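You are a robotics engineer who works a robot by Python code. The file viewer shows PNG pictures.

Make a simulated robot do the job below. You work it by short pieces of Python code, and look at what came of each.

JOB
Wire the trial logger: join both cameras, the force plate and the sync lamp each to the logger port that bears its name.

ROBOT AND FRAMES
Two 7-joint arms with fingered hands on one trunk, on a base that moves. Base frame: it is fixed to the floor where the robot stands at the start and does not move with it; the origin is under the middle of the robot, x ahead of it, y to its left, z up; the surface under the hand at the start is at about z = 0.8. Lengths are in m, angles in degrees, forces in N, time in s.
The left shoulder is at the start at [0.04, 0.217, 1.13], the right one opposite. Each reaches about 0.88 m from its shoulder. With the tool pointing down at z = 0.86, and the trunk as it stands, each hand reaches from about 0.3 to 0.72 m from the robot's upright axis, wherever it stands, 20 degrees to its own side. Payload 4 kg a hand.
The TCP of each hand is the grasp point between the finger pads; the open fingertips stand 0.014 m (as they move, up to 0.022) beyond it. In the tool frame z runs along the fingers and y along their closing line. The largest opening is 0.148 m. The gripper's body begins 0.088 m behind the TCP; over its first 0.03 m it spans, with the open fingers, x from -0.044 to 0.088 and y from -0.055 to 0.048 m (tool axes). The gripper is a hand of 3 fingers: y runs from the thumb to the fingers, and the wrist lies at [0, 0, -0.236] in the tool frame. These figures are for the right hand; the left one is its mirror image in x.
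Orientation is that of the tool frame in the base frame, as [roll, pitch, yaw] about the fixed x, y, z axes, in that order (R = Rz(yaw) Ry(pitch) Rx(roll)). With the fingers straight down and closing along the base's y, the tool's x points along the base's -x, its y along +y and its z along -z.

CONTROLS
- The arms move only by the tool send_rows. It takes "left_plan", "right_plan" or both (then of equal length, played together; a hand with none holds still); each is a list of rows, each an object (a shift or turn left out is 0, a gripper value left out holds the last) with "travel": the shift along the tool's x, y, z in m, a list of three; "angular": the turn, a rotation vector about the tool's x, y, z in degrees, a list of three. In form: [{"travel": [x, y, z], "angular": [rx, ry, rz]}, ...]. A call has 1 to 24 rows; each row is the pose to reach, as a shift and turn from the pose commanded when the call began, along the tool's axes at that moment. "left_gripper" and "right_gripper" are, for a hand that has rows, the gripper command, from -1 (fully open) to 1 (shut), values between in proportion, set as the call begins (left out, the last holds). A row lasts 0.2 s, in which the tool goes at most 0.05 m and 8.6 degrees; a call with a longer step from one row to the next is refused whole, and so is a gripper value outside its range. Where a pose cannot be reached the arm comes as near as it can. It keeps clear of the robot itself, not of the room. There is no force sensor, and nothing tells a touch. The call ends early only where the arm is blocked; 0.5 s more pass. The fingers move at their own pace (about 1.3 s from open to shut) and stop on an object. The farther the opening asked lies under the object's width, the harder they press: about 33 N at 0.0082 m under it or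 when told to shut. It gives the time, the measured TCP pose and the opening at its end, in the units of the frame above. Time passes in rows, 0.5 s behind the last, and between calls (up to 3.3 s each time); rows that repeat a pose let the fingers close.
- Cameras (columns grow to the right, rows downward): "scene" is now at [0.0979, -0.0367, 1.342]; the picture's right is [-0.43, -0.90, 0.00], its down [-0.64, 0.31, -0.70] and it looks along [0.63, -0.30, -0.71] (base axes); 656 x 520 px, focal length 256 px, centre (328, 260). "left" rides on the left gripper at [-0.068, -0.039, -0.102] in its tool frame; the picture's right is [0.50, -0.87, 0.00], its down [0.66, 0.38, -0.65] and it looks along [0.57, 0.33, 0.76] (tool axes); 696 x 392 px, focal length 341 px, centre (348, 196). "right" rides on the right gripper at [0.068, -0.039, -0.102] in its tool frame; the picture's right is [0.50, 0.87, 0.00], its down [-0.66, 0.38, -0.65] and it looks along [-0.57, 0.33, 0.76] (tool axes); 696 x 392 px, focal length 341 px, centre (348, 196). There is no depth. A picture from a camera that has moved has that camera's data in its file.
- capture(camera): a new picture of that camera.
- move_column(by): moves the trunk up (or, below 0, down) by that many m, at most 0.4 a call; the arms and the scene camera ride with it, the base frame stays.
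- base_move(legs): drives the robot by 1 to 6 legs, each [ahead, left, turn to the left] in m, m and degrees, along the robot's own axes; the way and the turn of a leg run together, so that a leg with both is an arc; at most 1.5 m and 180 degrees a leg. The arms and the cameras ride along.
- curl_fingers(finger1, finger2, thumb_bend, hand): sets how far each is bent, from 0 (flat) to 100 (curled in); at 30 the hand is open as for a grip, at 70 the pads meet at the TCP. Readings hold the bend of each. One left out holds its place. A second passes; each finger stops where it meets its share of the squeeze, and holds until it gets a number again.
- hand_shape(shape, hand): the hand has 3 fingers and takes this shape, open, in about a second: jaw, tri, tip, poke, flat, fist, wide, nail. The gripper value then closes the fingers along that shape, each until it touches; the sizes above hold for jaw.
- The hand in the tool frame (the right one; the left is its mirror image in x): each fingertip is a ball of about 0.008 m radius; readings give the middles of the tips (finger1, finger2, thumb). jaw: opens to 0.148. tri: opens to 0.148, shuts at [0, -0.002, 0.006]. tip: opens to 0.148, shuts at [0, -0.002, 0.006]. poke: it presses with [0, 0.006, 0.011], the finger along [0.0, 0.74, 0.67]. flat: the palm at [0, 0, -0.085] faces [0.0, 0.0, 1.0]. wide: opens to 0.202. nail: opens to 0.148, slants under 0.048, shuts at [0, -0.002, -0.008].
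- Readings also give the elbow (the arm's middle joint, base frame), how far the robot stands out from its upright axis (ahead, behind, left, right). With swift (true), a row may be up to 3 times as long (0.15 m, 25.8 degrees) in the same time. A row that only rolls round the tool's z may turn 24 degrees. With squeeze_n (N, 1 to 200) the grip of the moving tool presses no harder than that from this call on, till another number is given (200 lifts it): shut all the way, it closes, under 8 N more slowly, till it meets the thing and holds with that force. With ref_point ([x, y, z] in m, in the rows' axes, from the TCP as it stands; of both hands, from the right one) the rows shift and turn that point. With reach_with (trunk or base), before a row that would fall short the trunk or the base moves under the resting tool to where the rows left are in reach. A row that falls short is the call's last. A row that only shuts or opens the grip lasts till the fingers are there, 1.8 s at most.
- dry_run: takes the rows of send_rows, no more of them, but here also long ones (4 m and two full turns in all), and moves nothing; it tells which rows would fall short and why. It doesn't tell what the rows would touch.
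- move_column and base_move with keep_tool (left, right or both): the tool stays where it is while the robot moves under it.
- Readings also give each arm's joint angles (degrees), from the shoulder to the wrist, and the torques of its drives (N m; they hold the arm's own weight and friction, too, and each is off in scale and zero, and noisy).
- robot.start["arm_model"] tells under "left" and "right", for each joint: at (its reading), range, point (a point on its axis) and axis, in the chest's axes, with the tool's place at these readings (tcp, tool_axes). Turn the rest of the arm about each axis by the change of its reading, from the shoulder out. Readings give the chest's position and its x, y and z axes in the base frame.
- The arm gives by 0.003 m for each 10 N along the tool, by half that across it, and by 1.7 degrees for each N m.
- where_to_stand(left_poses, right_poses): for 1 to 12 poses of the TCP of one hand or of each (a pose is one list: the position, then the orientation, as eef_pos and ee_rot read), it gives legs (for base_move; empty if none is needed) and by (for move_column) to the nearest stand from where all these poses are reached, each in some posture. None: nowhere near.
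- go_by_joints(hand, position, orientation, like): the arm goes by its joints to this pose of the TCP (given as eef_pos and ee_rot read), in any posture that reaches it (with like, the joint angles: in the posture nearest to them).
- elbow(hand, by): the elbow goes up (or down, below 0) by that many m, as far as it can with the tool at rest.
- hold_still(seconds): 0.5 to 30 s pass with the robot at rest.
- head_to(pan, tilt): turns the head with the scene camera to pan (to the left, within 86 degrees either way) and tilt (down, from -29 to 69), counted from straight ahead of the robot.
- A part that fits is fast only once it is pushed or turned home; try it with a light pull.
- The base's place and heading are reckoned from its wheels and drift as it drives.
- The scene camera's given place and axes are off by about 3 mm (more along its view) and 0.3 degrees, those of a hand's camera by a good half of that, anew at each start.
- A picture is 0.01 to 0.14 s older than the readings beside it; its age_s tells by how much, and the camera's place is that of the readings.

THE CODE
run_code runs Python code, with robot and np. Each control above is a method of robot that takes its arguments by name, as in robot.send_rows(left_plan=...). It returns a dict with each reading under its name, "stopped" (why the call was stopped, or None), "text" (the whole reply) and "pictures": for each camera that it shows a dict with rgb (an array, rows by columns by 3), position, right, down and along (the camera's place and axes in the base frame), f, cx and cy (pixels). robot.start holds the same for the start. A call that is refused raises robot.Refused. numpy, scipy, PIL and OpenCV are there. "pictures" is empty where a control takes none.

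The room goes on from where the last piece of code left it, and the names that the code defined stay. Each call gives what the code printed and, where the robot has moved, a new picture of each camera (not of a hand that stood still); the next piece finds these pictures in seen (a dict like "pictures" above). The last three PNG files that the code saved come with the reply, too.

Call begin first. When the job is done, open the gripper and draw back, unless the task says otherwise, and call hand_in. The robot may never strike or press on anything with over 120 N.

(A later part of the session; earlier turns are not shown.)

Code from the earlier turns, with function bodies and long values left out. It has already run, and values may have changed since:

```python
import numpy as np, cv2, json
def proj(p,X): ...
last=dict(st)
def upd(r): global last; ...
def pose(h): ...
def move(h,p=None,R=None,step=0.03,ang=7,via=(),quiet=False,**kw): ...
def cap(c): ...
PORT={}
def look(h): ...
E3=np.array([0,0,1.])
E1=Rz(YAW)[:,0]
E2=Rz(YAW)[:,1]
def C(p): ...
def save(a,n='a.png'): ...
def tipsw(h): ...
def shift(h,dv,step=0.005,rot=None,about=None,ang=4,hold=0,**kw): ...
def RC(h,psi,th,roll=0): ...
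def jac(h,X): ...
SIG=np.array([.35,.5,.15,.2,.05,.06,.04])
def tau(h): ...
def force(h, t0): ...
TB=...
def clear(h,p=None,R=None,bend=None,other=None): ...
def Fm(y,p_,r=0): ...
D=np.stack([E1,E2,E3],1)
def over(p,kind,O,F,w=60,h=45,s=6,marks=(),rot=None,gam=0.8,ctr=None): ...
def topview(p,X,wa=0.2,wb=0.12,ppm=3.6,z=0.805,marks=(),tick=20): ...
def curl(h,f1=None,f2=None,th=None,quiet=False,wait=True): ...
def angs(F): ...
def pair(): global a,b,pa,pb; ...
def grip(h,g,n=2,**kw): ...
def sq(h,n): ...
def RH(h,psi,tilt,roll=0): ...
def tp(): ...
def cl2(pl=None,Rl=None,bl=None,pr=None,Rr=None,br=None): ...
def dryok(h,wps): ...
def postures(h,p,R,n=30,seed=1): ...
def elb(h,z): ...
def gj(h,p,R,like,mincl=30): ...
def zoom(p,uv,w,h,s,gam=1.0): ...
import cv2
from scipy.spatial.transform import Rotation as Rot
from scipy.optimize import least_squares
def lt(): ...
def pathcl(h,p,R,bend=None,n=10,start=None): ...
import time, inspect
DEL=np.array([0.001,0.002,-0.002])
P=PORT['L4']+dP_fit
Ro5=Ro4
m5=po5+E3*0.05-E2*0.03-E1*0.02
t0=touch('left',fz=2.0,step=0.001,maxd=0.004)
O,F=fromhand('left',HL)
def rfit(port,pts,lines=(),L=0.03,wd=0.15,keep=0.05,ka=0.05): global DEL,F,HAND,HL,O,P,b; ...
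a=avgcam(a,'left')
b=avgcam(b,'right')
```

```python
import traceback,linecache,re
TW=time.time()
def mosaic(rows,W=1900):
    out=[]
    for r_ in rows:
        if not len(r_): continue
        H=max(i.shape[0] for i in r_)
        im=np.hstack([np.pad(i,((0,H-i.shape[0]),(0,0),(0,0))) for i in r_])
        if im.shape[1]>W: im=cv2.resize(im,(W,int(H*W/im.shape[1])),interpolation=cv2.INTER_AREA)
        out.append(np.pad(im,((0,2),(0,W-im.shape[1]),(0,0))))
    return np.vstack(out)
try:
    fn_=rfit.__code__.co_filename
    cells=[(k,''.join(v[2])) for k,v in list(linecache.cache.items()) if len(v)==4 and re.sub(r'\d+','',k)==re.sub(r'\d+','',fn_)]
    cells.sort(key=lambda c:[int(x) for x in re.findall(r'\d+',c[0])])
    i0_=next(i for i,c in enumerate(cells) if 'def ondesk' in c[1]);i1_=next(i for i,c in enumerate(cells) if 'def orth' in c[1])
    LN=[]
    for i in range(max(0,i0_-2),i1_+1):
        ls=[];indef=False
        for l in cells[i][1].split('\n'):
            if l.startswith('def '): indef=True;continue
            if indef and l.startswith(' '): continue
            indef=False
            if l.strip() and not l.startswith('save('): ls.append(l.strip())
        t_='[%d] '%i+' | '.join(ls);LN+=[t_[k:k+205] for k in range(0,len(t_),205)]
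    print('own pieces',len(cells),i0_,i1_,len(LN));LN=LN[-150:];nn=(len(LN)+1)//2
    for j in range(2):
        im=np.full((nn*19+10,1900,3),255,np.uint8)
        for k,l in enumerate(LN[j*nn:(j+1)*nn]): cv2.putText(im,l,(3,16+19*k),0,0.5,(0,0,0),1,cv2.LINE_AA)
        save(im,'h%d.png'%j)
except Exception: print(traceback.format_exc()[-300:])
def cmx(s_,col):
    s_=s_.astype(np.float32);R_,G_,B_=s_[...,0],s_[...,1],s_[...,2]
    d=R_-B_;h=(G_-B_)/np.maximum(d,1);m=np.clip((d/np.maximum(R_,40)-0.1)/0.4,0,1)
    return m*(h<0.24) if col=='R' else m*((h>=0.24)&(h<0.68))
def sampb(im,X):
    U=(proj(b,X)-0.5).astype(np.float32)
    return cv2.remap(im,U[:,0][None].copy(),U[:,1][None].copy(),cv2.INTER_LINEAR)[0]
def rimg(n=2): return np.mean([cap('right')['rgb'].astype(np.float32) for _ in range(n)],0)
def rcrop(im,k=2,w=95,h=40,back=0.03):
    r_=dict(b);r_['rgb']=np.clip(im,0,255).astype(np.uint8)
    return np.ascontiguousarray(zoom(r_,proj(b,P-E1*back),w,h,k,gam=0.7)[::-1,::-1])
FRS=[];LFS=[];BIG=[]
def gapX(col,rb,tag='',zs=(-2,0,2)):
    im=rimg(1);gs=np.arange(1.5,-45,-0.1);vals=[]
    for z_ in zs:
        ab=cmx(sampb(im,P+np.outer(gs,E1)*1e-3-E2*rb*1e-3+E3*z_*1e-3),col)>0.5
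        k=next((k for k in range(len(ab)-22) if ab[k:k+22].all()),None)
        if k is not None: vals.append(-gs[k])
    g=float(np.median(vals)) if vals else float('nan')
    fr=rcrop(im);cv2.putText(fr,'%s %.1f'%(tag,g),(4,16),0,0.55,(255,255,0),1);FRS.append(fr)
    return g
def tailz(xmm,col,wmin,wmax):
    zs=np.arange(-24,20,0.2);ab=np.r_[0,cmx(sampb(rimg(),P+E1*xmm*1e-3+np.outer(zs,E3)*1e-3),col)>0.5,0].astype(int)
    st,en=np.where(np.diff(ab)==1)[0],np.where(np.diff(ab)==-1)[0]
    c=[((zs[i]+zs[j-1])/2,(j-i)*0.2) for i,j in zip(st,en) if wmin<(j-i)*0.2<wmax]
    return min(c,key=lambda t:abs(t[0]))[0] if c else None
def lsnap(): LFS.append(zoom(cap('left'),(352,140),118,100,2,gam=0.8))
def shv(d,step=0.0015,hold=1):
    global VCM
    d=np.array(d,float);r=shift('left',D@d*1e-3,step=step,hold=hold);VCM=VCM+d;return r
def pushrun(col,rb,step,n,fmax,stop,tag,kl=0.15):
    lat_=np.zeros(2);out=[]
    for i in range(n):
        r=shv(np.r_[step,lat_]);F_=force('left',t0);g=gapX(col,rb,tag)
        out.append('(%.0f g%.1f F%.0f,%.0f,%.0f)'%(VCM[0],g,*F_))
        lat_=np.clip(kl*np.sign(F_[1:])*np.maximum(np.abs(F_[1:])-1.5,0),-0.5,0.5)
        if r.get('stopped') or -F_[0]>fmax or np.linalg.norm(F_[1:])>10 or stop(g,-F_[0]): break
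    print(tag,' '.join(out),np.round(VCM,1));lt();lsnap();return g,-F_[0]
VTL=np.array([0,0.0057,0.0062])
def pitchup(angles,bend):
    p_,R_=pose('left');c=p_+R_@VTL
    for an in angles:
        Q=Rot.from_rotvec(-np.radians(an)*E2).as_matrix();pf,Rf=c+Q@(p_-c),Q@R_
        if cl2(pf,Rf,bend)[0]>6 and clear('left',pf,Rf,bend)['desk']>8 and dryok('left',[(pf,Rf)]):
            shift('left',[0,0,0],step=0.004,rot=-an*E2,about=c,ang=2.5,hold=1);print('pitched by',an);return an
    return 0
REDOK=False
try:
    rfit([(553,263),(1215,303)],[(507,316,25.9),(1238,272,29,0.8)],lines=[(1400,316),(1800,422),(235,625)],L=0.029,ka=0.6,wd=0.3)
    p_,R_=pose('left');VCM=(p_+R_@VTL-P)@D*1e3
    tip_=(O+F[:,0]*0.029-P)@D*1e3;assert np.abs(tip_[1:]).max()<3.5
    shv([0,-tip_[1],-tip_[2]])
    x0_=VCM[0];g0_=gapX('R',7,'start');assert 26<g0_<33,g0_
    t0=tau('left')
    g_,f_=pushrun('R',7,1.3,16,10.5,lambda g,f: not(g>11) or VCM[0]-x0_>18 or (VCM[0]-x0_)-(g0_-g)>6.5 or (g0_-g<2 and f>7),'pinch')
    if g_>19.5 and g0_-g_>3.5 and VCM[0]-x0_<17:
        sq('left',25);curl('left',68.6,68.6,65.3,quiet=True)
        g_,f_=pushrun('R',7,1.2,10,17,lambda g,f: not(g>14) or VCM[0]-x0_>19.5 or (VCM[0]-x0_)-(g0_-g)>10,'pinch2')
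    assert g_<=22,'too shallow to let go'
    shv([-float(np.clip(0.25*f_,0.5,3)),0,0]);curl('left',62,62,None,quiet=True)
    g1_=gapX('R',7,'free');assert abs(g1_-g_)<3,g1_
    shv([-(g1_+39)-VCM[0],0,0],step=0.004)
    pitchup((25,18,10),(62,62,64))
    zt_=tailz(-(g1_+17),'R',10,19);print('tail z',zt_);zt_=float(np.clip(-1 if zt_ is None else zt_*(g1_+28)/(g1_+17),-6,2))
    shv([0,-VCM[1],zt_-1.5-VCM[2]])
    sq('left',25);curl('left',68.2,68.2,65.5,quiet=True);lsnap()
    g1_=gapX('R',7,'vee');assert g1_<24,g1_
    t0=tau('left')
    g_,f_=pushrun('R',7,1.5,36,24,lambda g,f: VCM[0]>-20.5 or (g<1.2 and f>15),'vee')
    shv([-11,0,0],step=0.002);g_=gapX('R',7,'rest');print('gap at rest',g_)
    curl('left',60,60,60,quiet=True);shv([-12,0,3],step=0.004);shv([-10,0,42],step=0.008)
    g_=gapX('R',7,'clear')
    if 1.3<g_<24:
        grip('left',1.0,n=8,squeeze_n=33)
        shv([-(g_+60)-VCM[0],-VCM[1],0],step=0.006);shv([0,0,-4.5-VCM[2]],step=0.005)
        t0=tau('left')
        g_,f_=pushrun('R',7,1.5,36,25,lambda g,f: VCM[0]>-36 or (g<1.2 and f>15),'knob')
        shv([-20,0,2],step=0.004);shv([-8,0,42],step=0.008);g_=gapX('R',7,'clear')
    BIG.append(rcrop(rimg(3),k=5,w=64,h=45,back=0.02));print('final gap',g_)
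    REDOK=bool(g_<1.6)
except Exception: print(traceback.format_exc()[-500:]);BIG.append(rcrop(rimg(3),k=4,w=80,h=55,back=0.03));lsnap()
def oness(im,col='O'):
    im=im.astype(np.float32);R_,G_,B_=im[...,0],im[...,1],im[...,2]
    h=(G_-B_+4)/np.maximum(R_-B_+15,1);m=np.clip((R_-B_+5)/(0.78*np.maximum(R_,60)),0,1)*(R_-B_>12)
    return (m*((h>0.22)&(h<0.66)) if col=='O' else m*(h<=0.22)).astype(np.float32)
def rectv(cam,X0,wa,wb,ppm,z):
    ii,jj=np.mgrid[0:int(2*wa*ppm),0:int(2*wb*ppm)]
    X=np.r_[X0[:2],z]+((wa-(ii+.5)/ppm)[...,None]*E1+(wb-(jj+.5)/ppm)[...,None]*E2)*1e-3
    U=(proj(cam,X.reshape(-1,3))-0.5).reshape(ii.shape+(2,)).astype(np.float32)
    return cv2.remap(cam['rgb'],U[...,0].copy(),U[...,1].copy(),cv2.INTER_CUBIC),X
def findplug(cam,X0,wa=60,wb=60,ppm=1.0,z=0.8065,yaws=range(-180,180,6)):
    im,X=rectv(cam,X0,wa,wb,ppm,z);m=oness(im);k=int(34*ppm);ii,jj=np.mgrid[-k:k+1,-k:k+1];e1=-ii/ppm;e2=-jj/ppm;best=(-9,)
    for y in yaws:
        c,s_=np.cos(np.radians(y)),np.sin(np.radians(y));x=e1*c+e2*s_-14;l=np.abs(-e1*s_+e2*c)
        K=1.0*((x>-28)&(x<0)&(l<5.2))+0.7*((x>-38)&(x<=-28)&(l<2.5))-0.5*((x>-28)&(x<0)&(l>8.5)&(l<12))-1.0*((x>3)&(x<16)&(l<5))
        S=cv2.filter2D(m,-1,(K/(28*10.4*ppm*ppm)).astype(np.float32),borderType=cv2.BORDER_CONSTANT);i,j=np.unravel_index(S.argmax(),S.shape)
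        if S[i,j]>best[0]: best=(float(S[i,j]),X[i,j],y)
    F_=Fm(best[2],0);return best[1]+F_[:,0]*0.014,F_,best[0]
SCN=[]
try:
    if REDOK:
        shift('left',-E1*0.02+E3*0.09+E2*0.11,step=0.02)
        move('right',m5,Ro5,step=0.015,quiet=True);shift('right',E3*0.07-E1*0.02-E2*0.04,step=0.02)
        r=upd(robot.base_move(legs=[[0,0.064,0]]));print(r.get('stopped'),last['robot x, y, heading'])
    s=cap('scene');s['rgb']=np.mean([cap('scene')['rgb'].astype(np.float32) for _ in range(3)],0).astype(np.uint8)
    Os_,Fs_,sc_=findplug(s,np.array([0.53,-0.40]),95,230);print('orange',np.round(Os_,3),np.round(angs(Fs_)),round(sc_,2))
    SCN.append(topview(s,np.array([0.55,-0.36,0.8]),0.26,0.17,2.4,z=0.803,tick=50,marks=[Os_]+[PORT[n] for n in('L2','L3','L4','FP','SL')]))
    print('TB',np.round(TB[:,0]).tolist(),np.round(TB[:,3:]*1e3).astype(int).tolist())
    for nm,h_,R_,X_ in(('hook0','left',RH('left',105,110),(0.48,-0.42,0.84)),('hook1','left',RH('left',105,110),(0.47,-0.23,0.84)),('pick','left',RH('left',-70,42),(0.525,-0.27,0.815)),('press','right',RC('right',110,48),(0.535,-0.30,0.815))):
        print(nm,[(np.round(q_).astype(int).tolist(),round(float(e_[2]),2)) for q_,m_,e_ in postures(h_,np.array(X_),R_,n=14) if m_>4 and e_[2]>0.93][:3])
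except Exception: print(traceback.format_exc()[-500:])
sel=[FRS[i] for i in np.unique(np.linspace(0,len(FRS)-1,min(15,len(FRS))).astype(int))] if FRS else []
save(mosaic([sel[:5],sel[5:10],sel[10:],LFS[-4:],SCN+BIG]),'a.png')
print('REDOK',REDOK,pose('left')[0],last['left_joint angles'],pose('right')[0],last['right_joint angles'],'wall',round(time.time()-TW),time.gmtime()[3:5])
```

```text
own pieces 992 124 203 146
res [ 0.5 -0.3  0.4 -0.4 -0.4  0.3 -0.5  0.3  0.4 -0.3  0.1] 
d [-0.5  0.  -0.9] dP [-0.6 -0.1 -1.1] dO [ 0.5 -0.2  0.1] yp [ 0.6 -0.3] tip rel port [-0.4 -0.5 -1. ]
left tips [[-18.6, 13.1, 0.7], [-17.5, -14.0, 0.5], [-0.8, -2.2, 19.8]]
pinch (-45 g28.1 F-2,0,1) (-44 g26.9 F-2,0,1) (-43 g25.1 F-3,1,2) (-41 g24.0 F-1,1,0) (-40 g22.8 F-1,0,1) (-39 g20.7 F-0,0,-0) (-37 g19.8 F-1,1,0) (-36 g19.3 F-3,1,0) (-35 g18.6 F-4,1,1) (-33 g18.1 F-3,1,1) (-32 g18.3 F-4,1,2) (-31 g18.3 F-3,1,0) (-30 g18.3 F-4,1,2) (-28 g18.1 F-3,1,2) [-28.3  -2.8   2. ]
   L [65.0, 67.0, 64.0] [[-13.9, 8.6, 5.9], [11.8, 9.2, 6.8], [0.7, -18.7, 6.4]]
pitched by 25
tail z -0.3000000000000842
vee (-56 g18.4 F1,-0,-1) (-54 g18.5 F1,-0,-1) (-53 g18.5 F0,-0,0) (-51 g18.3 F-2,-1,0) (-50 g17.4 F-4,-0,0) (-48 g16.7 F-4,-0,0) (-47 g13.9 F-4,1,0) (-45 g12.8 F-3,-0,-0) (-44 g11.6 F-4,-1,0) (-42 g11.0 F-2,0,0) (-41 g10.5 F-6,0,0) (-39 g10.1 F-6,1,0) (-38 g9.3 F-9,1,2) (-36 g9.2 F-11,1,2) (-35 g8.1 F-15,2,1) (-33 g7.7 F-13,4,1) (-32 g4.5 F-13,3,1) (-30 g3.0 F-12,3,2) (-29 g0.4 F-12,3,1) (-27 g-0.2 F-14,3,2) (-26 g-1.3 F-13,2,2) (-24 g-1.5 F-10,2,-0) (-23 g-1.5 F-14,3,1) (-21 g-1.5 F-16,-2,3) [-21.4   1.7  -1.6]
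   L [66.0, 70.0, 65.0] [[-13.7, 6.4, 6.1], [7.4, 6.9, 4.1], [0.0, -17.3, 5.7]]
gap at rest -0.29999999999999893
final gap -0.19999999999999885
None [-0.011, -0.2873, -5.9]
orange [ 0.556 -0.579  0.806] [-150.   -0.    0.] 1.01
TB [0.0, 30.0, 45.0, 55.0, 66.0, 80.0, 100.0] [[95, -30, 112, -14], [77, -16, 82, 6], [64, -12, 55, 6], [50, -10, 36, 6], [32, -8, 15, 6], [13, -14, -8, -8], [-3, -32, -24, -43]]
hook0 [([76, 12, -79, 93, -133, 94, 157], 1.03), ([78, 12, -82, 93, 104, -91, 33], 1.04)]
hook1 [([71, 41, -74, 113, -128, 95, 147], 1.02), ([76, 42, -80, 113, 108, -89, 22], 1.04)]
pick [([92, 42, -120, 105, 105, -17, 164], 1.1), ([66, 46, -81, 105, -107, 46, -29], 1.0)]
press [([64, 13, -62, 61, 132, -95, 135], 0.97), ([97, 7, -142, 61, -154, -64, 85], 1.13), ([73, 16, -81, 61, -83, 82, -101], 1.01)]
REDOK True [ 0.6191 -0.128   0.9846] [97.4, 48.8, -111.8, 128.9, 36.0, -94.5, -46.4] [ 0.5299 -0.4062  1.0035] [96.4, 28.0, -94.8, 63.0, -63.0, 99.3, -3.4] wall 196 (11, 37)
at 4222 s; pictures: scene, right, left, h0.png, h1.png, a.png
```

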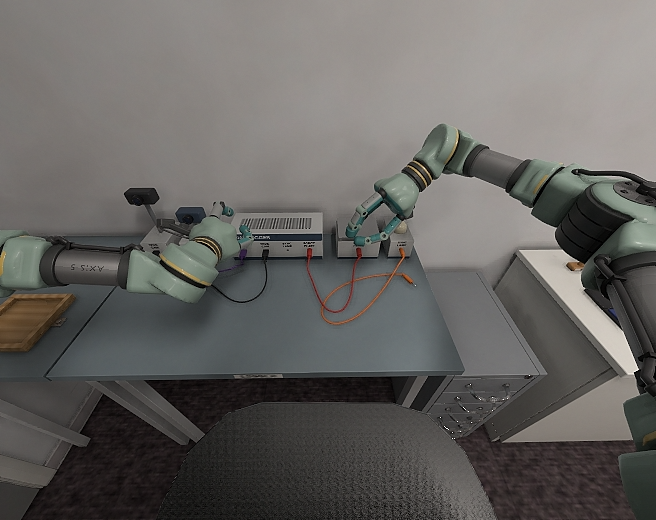

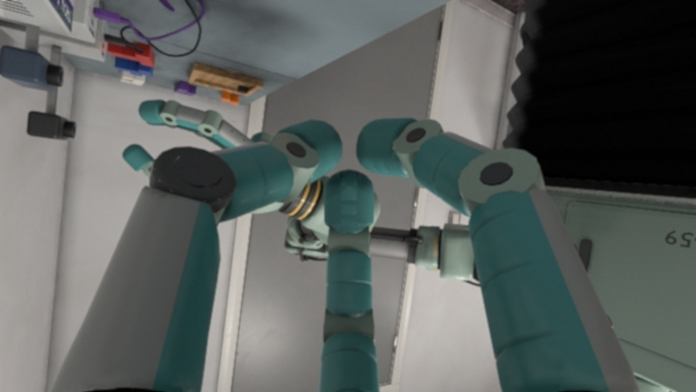

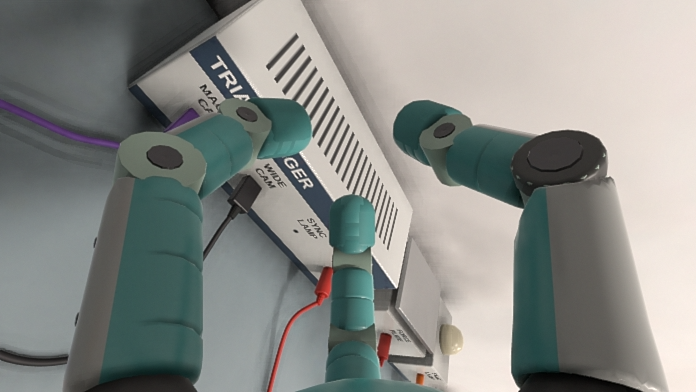

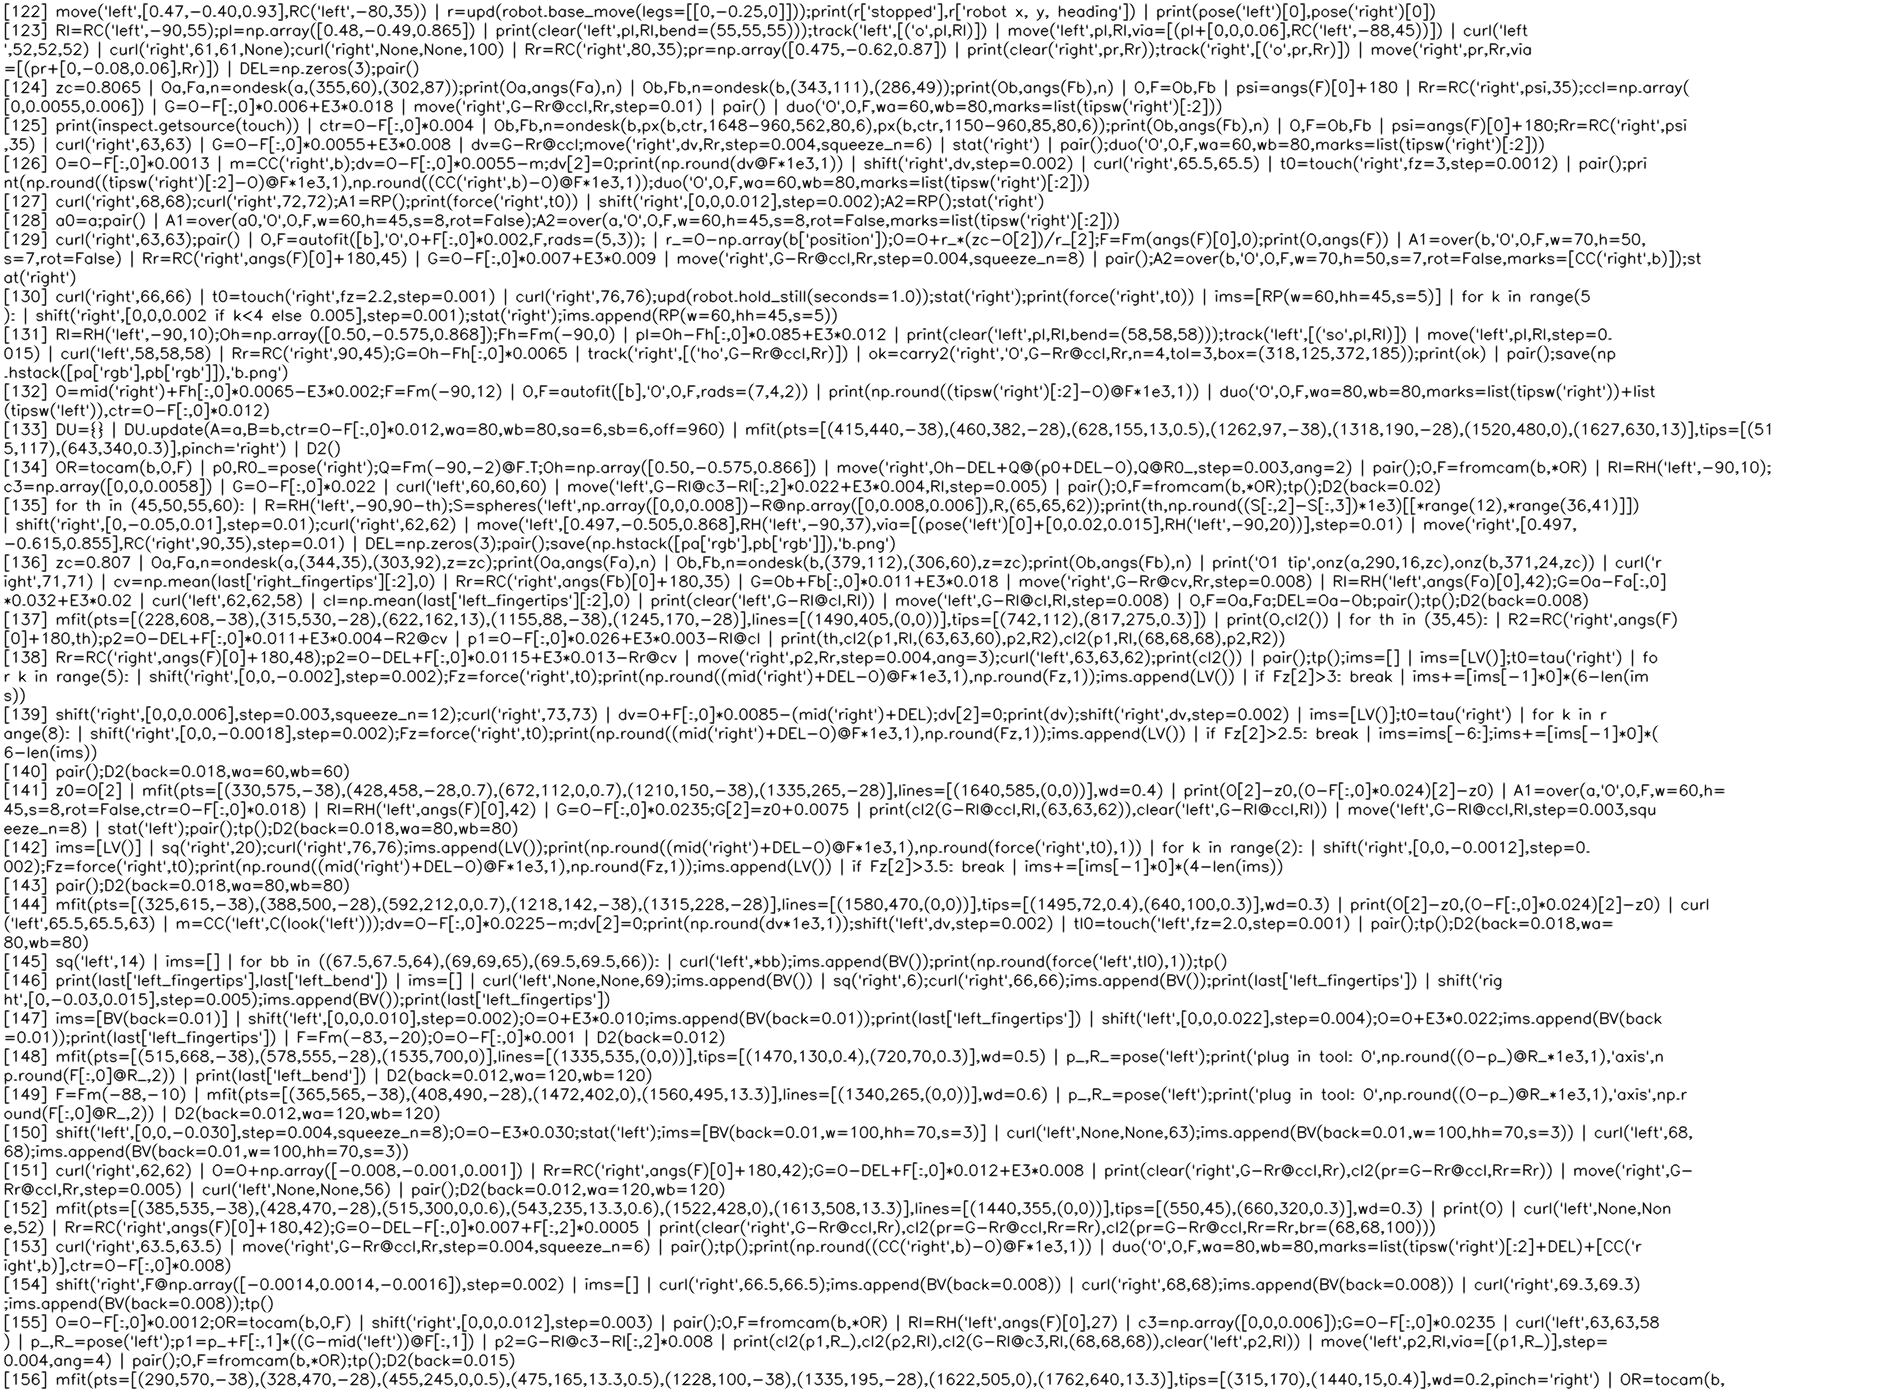

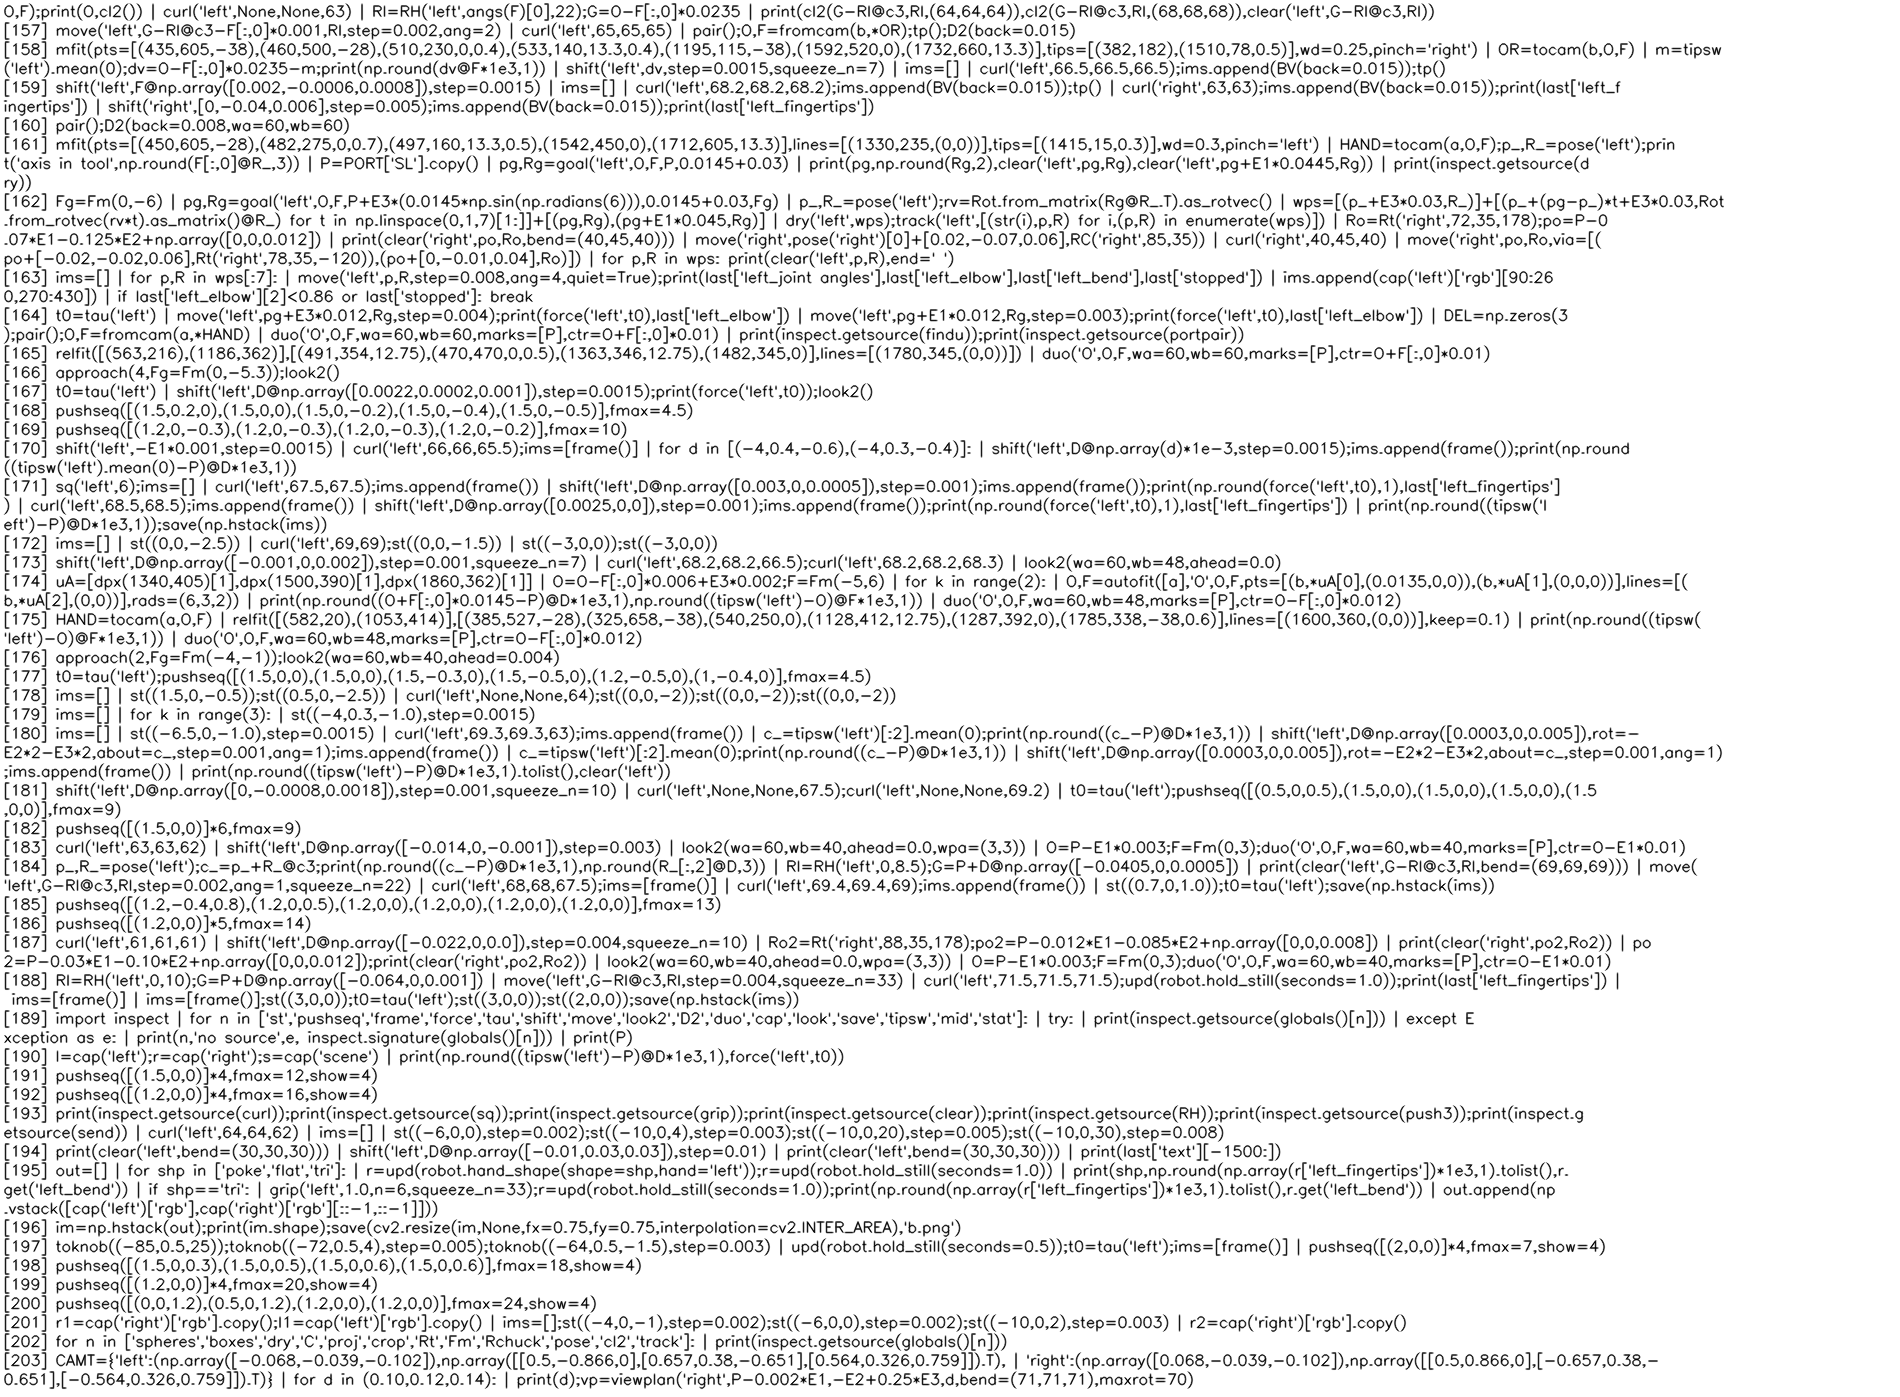

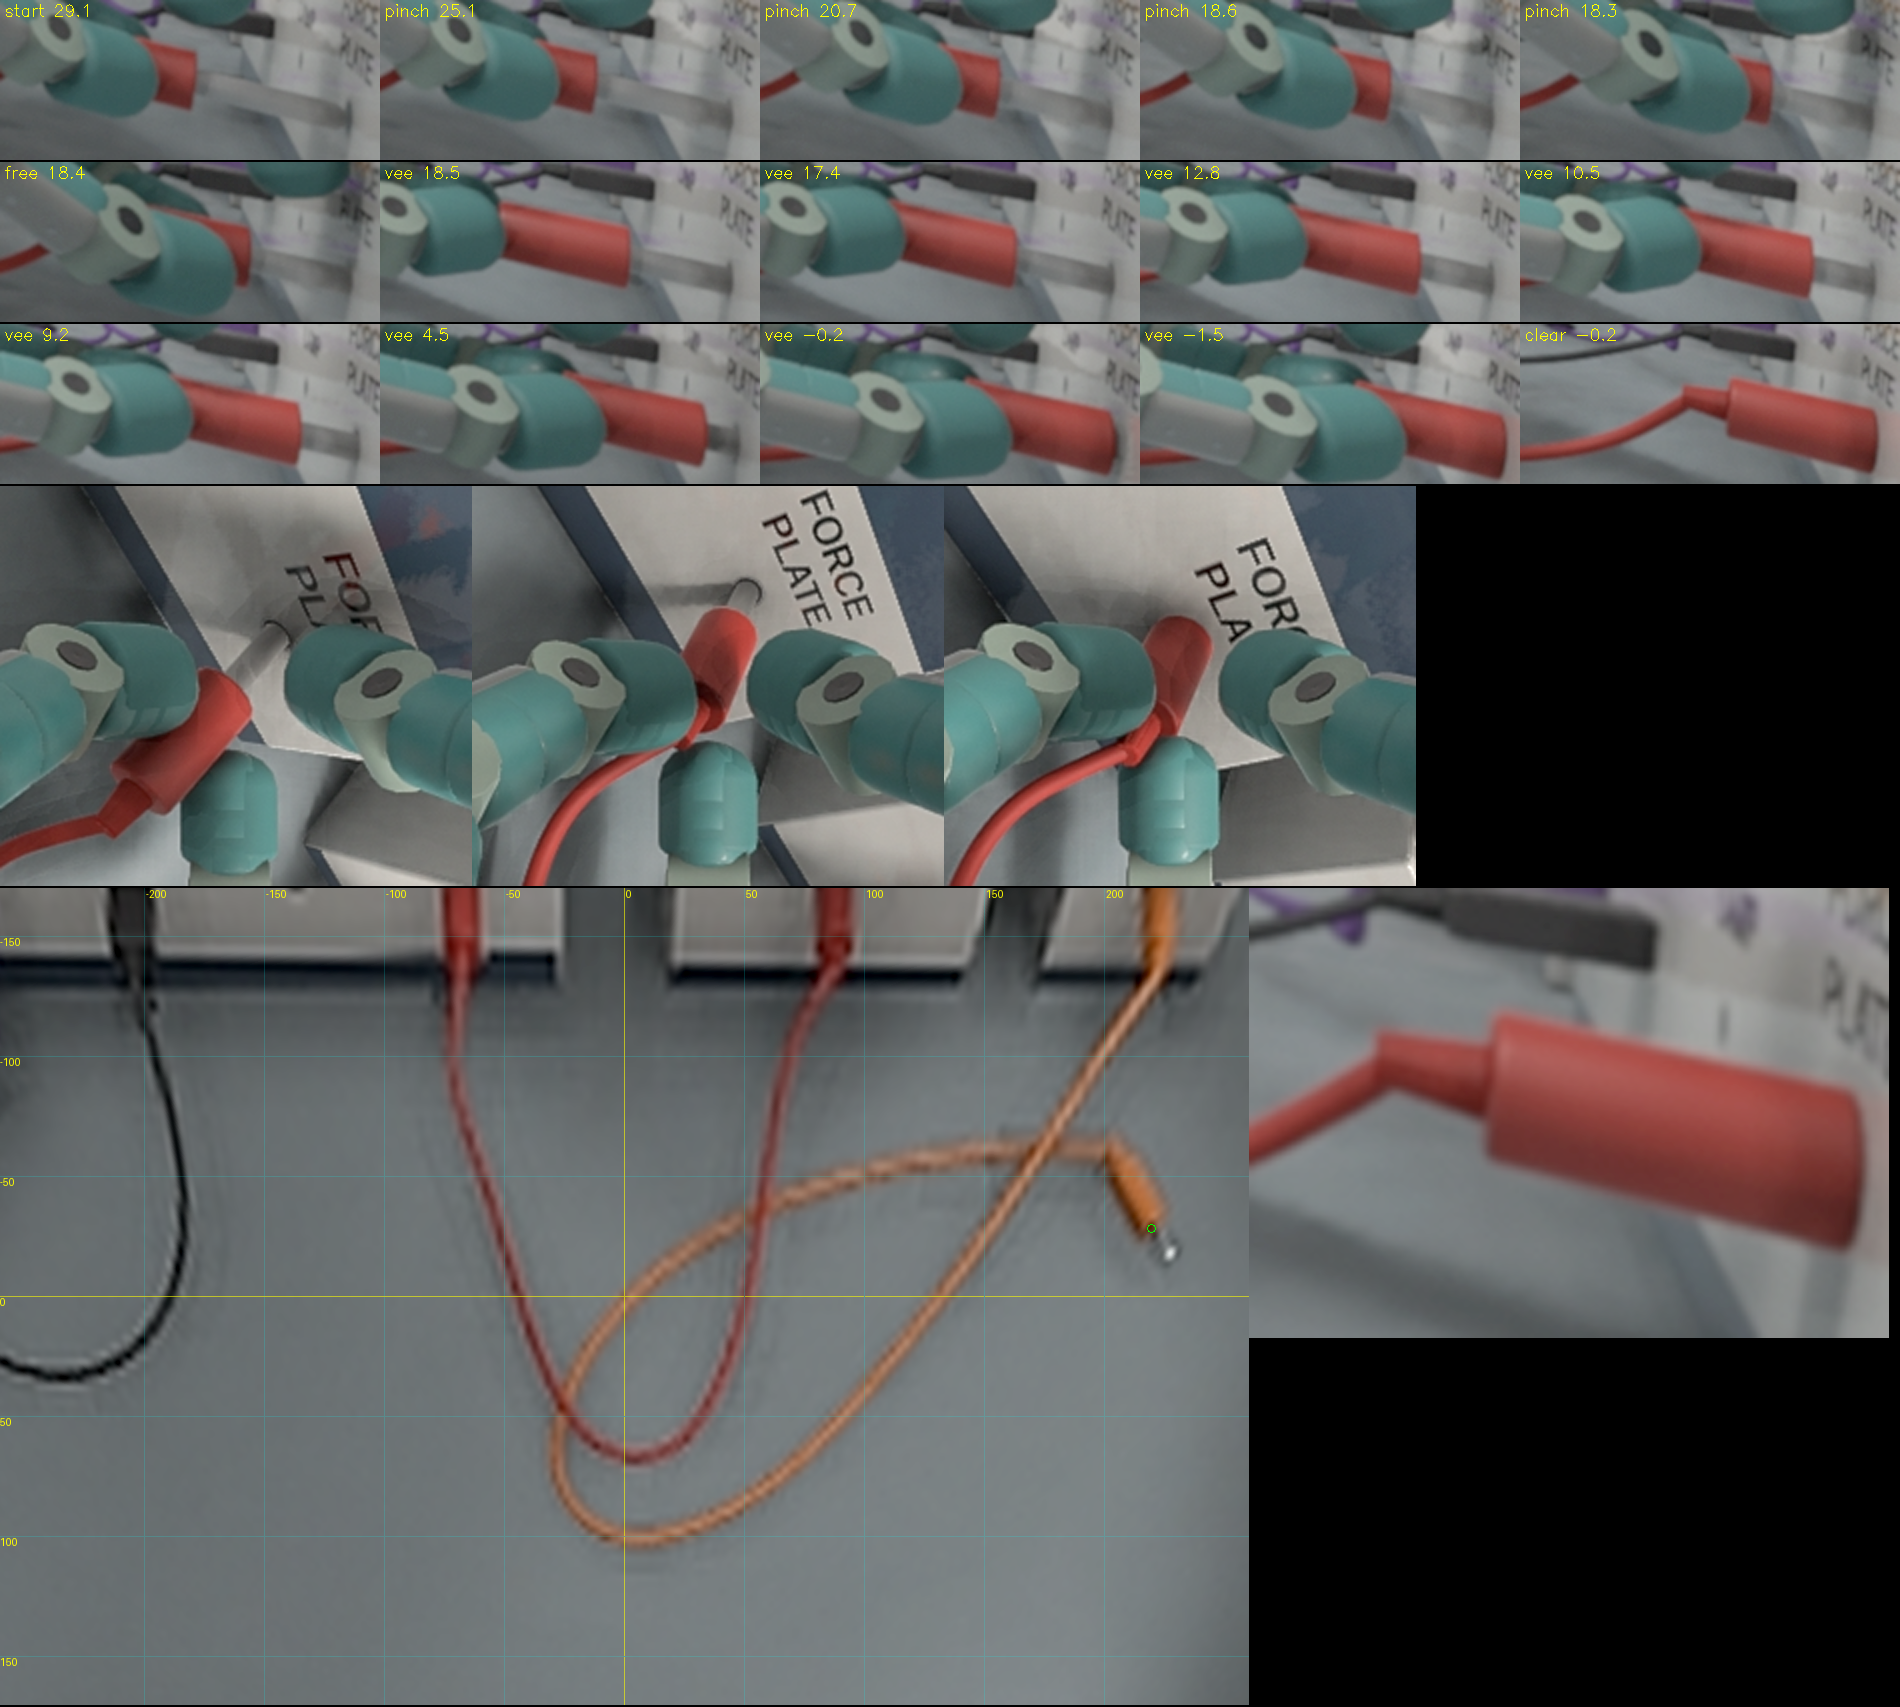

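```python
TW=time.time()
P_L4=P.copy();P3=PORT['L3']+(P_L4-PORT['L4'])
X0T=np.array([0.55,-0.36,0.]);LOFF=np.array([-0.004,-0.002,0])
def tvw(r_,n_,z_): return X0T-E2*r_*1e-3-E1*n_*1e-3+E3*z_
def tvc(X): return np.array([-(X-X0T)@E2,-(X-X0T)@E1])*1e3
TOPS=[];OVS=[];CAMS={}
def label(im,t):
    im=np.ascontiguousarray(im).copy();cv2.putText(im,t,(4,16),0,0.55,(0,0,0),3,cv2.LINE_AA);cv2.putText(im,t,(4,16),0,0.55,(255,255,0),1,cv2.LINE_AA);return im
def force2(h,t0_,X):
    J=jac(h,X);F_=-np.linalg.lstsq(J/SIG[:,None],(tau(h)-t0_)/SIG,rcond=None)[0];return np.array([F_@E1,F_@E2,F_[2]])
def touch2(h,idx,fz=2.0,step=0.0012,zmin=0.8035,n=12,pre=True):
    if pre: shift(h,[0,0,-step])
    t0_=tau(h);out=[]
    for i in range(n):
        shift(h,[0,0,-step]);X=tipsw(h)[idx].mean(0);F_=force2(h,t0_,X);out.append('%.0f:%.1f'%((X[2]-0.8)*1e3,F_[2]))
        if F_[2]>fz or X[2]<zmin: break
    print(' touch',h,' '.join(out));return t0_,F_[2]
def scene_plug(Xp,wa=70,wb=100,tag=''):
    global s
    s=cap('scene');O_,F_,sc_=findplug(s,Xp,wa,wb)
    im=label(rectv(s,tvw(-30,30,0),175,315,1.0,0.803)[0],tag+' %.2f'%sc_)
    for t_ in(0,-0.028):
        c=tvc(O_+F_[:,0]*t_);cv2.circle(im,(int(c[0]+345),int(c[1]+145)),3,(0,255,0),1)
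    TOPS.append(im);return O_,F_,sc_
TH20=np.linspace(0,2*np.pi,20,endpoint=False)
def ringp(x,r): return np.stack([np.full(20,float(x)),r*np.cos(TH20),r*np.sin(TH20)],1)*1e-3
OPARTS=[np.vstack([ringp(0,4.9),ringp(-0.6,5.4),ringp(-27.2,5.4),ringp(-27.7,4.9)]),np.vstack([ringp(-27,3.5),ringp(-38,2.5)])]
def plugsd(cam,O_,F_,U):
    ds=[]
    for X in OPARTS:
        Q=proj(cam,X@F_.T+O_);H=Q[cv2.convexHull(np.ascontiguousarray(Q,np.float32),returnPoints=False).ravel()]
        e=np.roll(H,-1,0)-H;L=np.linalg.norm(e,axis=1);k=L>0.02;n=np.stack([e[:,1],-e[:,0]],1)[k]/L[k,None];Hk=H[k]
        n=n*np.sign(((Hk-H.mean(0))*n).sum(1))[:,None];ds.append((U@n.T-(Hk*n).sum(1)).max(1))
    return np.minimum(ds[0],ds[1])
def omask(im):
    im=im.astype(np.float32);R_,G_,B_=im[...,0],im[...,1],im[...,2]
    sat=(R_-B_)/np.maximum(R_,45);h=(G_-B_)/np.maximum(R_-B_,1)
    m=(np.clip((sat-0.3)/0.25,0,1)*((h>0.2)&(h<0.72))).astype(np.float32)
    teal=((G_-R_)/np.maximum(G_,30)>0.26).astype(np.uint8)
    return m,~((cv2.dilate(teal,np.ones((5,5),np.uint8))>0)&(m<0.9))
def silfit(cam,mk_,x0,prior=None,sig=(3.0,1.5,0.7),band=(16,9,6)):
    m,ok=omask(cam['rgb']);x=np.r_[x0,0.0]
    for s_,bd in zip(sig,band):
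        O_,F_=mk_(x[:-1]);c=proj(cam,O_-F_[:,0]*0.018).astype(int)
        jj,ii=np.meshgrid(np.arange(max(0,c[0]-80),min(696,c[0]+80)),np.arange(max(0,c[1]-80),min(392,c[1]+80)));jj=jj.ravel();ii=ii.ravel()
        U=np.stack([jj+.5,ii+.5],1);d=plugsd(cam,O_,F_,U);A=proj(cam,O_-F_[:,0]*0.034);e=proj(cam,O_)-A
        k=(d<bd)&ok[ii,jj]&((U-A)@e>0);U=U[k];mv=m[ii[k],jj[k]]
        def res(x):
            d=plugsd(cam,*mk_(x[:-1]),U)-x[-1]
            return np.r_[1/(1+np.exp(np.clip(d/s_,-30,30)))-mv,3.0*x[-1],prior(x[:-1]) if prior else []]
        x=least_squares(res,x,max_nfev=20).x
    d=plugsd(cam,*mk_(x[:-1]),U)-x[-1];ins=d<-1.5;out=(d>1.5)&(d<5)
    return x[:-1],(round(float(mv[ins].mean()),2) if ins.any() else 0,round(float(mv[out].mean()),2) if out.any() else 1,int(ins.sum()),round(float(x[-1]),1))
def vmid(h): return tipsw(h)[:2].mean(0)
def goV(h,X,R_,step=0.01,ang=5):
    cv_=np.mean(last[h+'_fingertips'][:2],0);return move(h,X-R_@cv_,R_,step=step,ang=ang,quiet=True)
def ovl2(cam,h,O_,F_,tag,k=3): return label(over(cam,'O',O_,F_,w=79,h=70,s=k,rot=False,marks=tipsw(h),ctr=O_-F_[:,0]*0.013),tag)
def deskfit(h,O0,F0,dz=None,coarse=False,pitch=None,tag='',new=True):
    if new: CAMS[h]=C(look(h))
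    cam=CAMS[h];z_=0.8063 if dz is None else vmid(h)[2]-dz;y0=angs(F0)[0];O0=np.r_[O0[:2],z_]
    if coarse:
        O0,F0,sc_=findplug(cam,O0-F0[:,0]*0.014,55,55,ppm=1.5,z=z_,yaws=np.arange(y0-24,y0+25,4));y0=angs(F0)[0]
    mk_=lambda x:(O0+np.r_[x[:2]*1e-3,0],Fm(y0+x[2],0 if pitch is None else x[3]))
    x,q=silfit(cam,mk_,np.zeros(3) if pitch is None else np.array([0,0,0,pitch],float));O_,F_=mk_(x)
    print(' ',h[0],tag,'yp',np.round(angs(F_)[:2],1),'V',np.round((vmid(h)-O_)@F_*1e3,1),q);OVS.append(ovl2(cam,h,O_,F_,h+' '+tag))
    return O_,F_,q
def goodq(q): return q[0]>0.8 and q[1]<0.16 and q[2]>350
def stroke(PT,Op,Fp,goal=-110):
    curl('left',68,68,32,quiet=True)
    Rh=RH('left',105,110);tht=np.array(last['left_fingertips'])[2];PT=np.array(PT,float)
    hp=lambda z_: tvw(PT[0,0],PT[0,1],z_)+LOFF-Rh@tht
    w=[(np.array([0.51,-0.21,0.97]),RH('left',50,65)),(hp(0.89),Rh)]
    c1,c2=pathcl('left',*w[0]),pathcl('left',*w[1],start=w[0]);assert min(list(c1.values())+list(c2.values()))>15,(c1,c2)
    assert dryok('left',w+[(hp(0.812),Rh)])
    move('left',w[1][0],w[1][1],via=w[:1],step=0.035,ang=8,quiet=True);move('left',hp(0.8155),Rh,step=0.012,quiet=True)
    touch2('left',[2],step=0.0013,zmin=0.8025);shift('left',[0,0,0.001])
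    SS=np.r_[0,np.cumsum(np.linalg.norm(np.diff(PT,axis=0),axis=1))];at=lambda s_:np.array([np.interp(s_,SS,PT[:,0]),np.interp(s_,SS,PT[:,1])])
    s0=0;rp=tvc(Op)[0];lastT=0;stall=0;out=[]
    while s0<SS[-1]-1:
        ds=min(32 if s0==0 else 25,(rp-goal)/2+(15 if s0==0 else 0),SS[-1]-s0)
        if ds<3: break
        d=at(s0+ds)-at(s0);t_=tau('left');r=shift('left',(-E2*d[0]-E1*d[1])*1e-3,step=0.006);s0+=ds
        F_=force2('left',t_,tipsw('left')[2])
        O_,F2,sc_=scene_plug(Op-Fp[:,0]*0.014+E2*ds*1e-3,tag='s%d'%s0)
        if sc_>0.66: moved=rp-tvc(O_)[0];Op,Fp=O_,F2;rp=tvc(Op)[0]
        else: moved=2*ds;rp-=moved;Op=Op+E2*moved*1e-3
        out.append('(%d: %d,%d y%d F%.0f)'%(s0,*tvc(Op),angs(Fp)[0],np.hypot(*F_[:2])))
        stall=stall+1 if (s0>125 and moved<0.5*ds) else 0
        if r.get('stopped') or np.hypot(*F_[:2])>8.5 or stall>=2: break
        if s0-lastT>85: touch2('left',[2],fz=3,step=0.0008,zmin=0.8025,n=4,pre=False);shift('left',[0,0,0.0012]);lastT=s0
    print(' '.join(out))
    shift('left',-E2*0.007+E3*0.002,step=0.005);shift('left',E3*0.08,step=0.012)
    pl_=np.array([0.52,-0.03,0.98]);assert dryok('left',[(pl_,RH('left',35,55))]);move('left',pl_,RH('left',35,55),step=0.04,ang=8,quiet=True)
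    return scene_plug(tvw(0,30,0),125,270,'after')
def hookpoint():
    im,X=rectv(s,tvw(-60,60,0),110,220,1.0,0.803);mo=oness(im)>0.3;mr=oness(im,'R')>0.3
    j=np.where(mo.sum(0)>=3)[0][0];i=int(np.median(np.where(mo[:,j:j+4])[0]))
    dt=cv2.distanceTransform((~(mo|mr)).astype(np.uint8),cv2.DIST_L2,3);i0=max(0,i-10)
    sub=dt[i0:i+11,j+12:j+32];u,v=np.unravel_index(sub.argmax(),sub.shape);return tvc(X[i0+u,j+12+v]),float(sub.max())
def zonecount(O_,F_):
    im,X=rectv(s,O_,60,60,1.0,0.804);m=(oness(im)>0.4)|(oness(im,'R')>0.4);L=(X-O_)@F_*1e3;x,y=L[...,0],np.abs(L[...,1])
    return int((m&(x>-32)&(x<-12)&(y>10)&(y<27)).sum()),int((m&(x>5)&(x<26)&(y<16)).sum())
def carrywps(Xp,psi):
    return [(np.r_[Xp[:2]*0.55+(P3-E1*0.10)[:2]*0.45,0.895],RH('left',psi*0.5,30)),(P3-E1*0.085+E3*0.045,RH('left',0,16)),(P3-E1*0.06,RH('left',0,10))]
def leftplace():
    global O,F
    O,F,q=deskfit('left',O,F,coarse=True,tag='high');assert goodq(q)
    goV('left',O-F[:,0]*0.027+E3*0.016,RH('left',angs(F)[0],42),step=0.008)
    O,F,q=deskfit('left',O,F,tag='mid');assert goodq(q)
    shift('left',O-F[:,0]*0.027+E3*0.007-vmid('left'),step=0.004)
    touch2('left',[0,1]);shift('left',[0,0,0.0008]);curl('left',None,None,63.5,quiet=True)
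    O,F,q=deskfit('left',O,F,dz=0.0031,tag='down');assert goodq(q)
def rightpress(xoff,first=False):
    global DEL,OR_,FR_
    Rr=RC('right',angs(F)[0]+180,50)
    if first:
        cv_=np.mean(last['right_fingertips'][:2],0);X=O+F[:,0]*0.05+E3*0.05
        w=[(X+F[:,0]*0.04+E3*0.08-Rr@cv_,Rr),(X-Rr@cv_,Rr)]
        c1,c2=pathcl('right',*w[0]),pathcl('right',*w[1],start=w[0]);assert min(list(c1.values())+list(c2.values()))>10,(c1,c2)
        assert dryok('right',w);move('right',w[1][0],Rr,via=w[:1],step=0.025,ang=7,quiet=True)
        OR_,FR_,q=deskfit('right',O,F,coarse=True,tag='high');assert goodq(q)
    goV('right',OR_+F[:,0]*0.027+E3*0.016,Rr,step=0.008)
    OR_,FR_,q=deskfit('right',OR_,F,coarse=not first,tag='mid');assert goodq(q)
    d=OR_+F[:,0]*0.024+E3*0.012-vmid('right');shift('right',d,step=0.003)
    OR_,FR_,q=deskfit('right',OR_,FR_,tag='low');assert goodq(q)
    e=0.5*(vmid('right')-OR_)+0.5*(F[:,0]*0.024+E3*0.012);DEL=O-OR_
    d=F[:,0]*xoff*1e-3+E3*0.0115-e;p_,R_=pose('right');c=cl2(pr=p_+d,Rr=R_),cl2(pr=p_+d-E3*0.009,Rr=R_);print('  DEL',np.round(DEL*1e3,1),c);assert min(c[0][0],c[1][0])>-2
    shift('right',d,step=0.003)
    return touch2('right',[0,1],fz=2.5,step=0.0014,zmin=0.8045,n=10)
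STAGE='start'
try:
    Rp_=RC('right',110,48);pr_=np.array([0.52,-0.60,1.02])
    if dryok('right',[(pr_,Rp_)]): move('right',pr_,Rp_,step=0.04,ang=8,quiet=True)
    else: shift('right',-E2*0.16+E3*0.03,step=0.03)
    curl('right',58,58,None,quiet=True);curl('right',None,None,100,quiet=True);sq('right',12);curl('right',72.5,72.5,None)
    Op_,Fp_,sc_=stroke([(12,85),(-20,84),(-70,88),(-120,97),(-165,111),(-205,125),(-245,139)],Os_,Fs_)
    print('plug',np.round(tvc(Op_)),np.round(angs(Fp_)[0]),round(sc_,2),'t',round(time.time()-TW))
    if sc_>0.7 and tvc(Op_)[0]>-88:
        hk,dt_=hookpoint();print('rehook',np.round(hk),dt_)
        if dt_>=9 and hk[0]>-235:
            Op_,Fp_,sc_=stroke([hk,(-255,max(hk[1],min(hk[1]+0.3*(hk[0]+255),140)))],Op_,Fp_);print('plug',np.round(tvc(Op_)),np.round(angs(Fp_)[0]),round(sc_,2))
    STAGE='dragged';psi_=angs(Fp_)[0];zc_=zonecount(Op_,Fp_);print('zones',zc_)
    assert sc_>0.7 and tvc(Op_)[0]<-70 and -108<psi_<-25 and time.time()-TW<300
    curl('left',61.5,61.5,58,quiet=True)
    O,F=Op_+LOFF,Fp_;CW=carrywps(O,psi_);R_=RH('left',psi_,42);W0=(O-F[:,0]*0.027+E3*0.05-R_@np.array([0,0.012,0.006]),R_)
    assert min(pathcl('left',*CW[1]).values())>10 and dryok('left',[CW[1]]);move('left',*CW[1],step=0.03,ang=7,quiet=True)
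    ok_=dryok('left',[CW[0],W0])
    if not ok_: elb('left',1.17);ok_=dryok('left',[CW[0],W0])
    if ok_: move('left',*W0,via=[CW[0]],step=0.015,ang=5,quiet=True)
    else:
        move('left',W0[0]+E3*0.07,RH('left',psi_*0.3,35),step=0.02,quiet=True)
        ps_=sorted([t for t in postures('left',W0[0]+E3*0.06,R_) if t[2][2]>0.97],key=lambda t:-t[1]);assert gj('left',W0[0]+E3*0.06,R_,ps_[0][0],mincl=20)
        move('left',*W0,step=0.015,quiet=True)
    print('left q',last['left_joint angles'],last['left_elbow'],'way back ok',dryok('left',CW));STAGE='hover'
    assert max(zc_)<30
    leftplace();STAGE='left down'
    _,Fb_,q=deskfit('left',O,F,dz=0.0031,pitch=0,tag='base',new=False);PB=angs(Fb_)[1]
    for att,xo in enumerate((8.0,6.5)):
        if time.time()-TW>340: break
        if att:
            shift('right',E3*0.012+F[:,0]*0.004,step=0.003);O,F,q=deskfit('left',O,F,dz=0.0031,tag='again')
        t0r,fz_=rightpress(xo,first=att==0)
        O,F,q=deskfit('left',O,F,dz=0.0031,pitch=-8,tag='press');STAGE='pressed'
        if angs(F)[1]-PB>-11:
            sq('right',20);curl('right',76,76,None)
            if force2('right',t0r,vmid('right'))[2]<3.5: shift('right',[0,0,-0.0012])
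            O,F,q=deskfit('left',O,F,dz=0.0031,pitch=-8,tag='press2')
        if angs(F)[1]-PB<-8: break
        F=Fm(angs(F)[0],0)
except Exception: print(traceback.format_exc()[-600:])
try:
    sel=[TOPS[i] for i in np.unique(np.linspace(0,len(TOPS)-1,min(9,len(TOPS))).astype(int))] if TOPS else []
    if sel: save(mosaic([sel[:3],sel[3:6],sel[6:]]),'t.png')
    if OVS:
        o_=OVS[-12:];save(mosaic([o_[:4],o_[4:8],o_[8:]]),'o.png')
        pair();save(np.hstack([ovl2(a,'left',O,F,'left',6),zoom(b,proj(b,O-F[:,0]*0.013),79,70,6,gam=0.7)]),'a.png');tp()
except Exception: print(traceback.format_exc()[-400:])
print(STAGE,last['right_bend'],last['right_joint angles'],last['left_joint angles'],'wall',round(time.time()-TW),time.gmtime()[3:5])
```

```text
bend [70.0, 71.0, 100.0] tips [[6.2, 2.4, 5.2], [-6.0, 1.3, 4.5], [-0.7, 27.7, -41.0]]
 touch left 12:0.8 11:0.7 10:0.0 8:0.8 9:1.0 8:1.2 6:4.4
 touch left 8:-2.9 7:0.7 6:6.1
 touch left 6:5.6
(32: 217,-24 y-149 F3) (57: 184,-6 y-149 F1) (82: 141,16 y-149 F0) (107: 90,43 y-149 F3) (132: 42,56 y-149 F2) (157: 39,39 y-108 F3) (182: 26,34 y-90 F8) (207: 67,-33 y-54 F1) (232: 17,-33 y-54 F2) (257: -32,-33 y-54 F2) (264: -48,-33 y-54 F1)
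plug [188. -94.] -42.0 0.61 t 206
zones (0, 235)
Traceback (most recent call last):
  File "code992", line 143, in <module>
    assert sc_>0.7 and tvc(Op_)[0]<-70 and -108<psi_<-25 and time.time()-TW<300
           ^^^^^^^^^^^^^^^^^^^^^^^^^^^^^^^^^^^^^^^^^^^^^^^^^^^^^^^^^^^^^^^^^^^^
AssertionError

dragged [70.0, 71.0, 100.0] [99.6, 39.5, -96.4, 47.9, -82.2, 128.2, -141.2] [112.2, 52.3, -104.4, 126.0, 109.1, -117.8, -33.1] wall 207 (11, 55)
at 4287 s; pictures: scene, right, left, t.png
```

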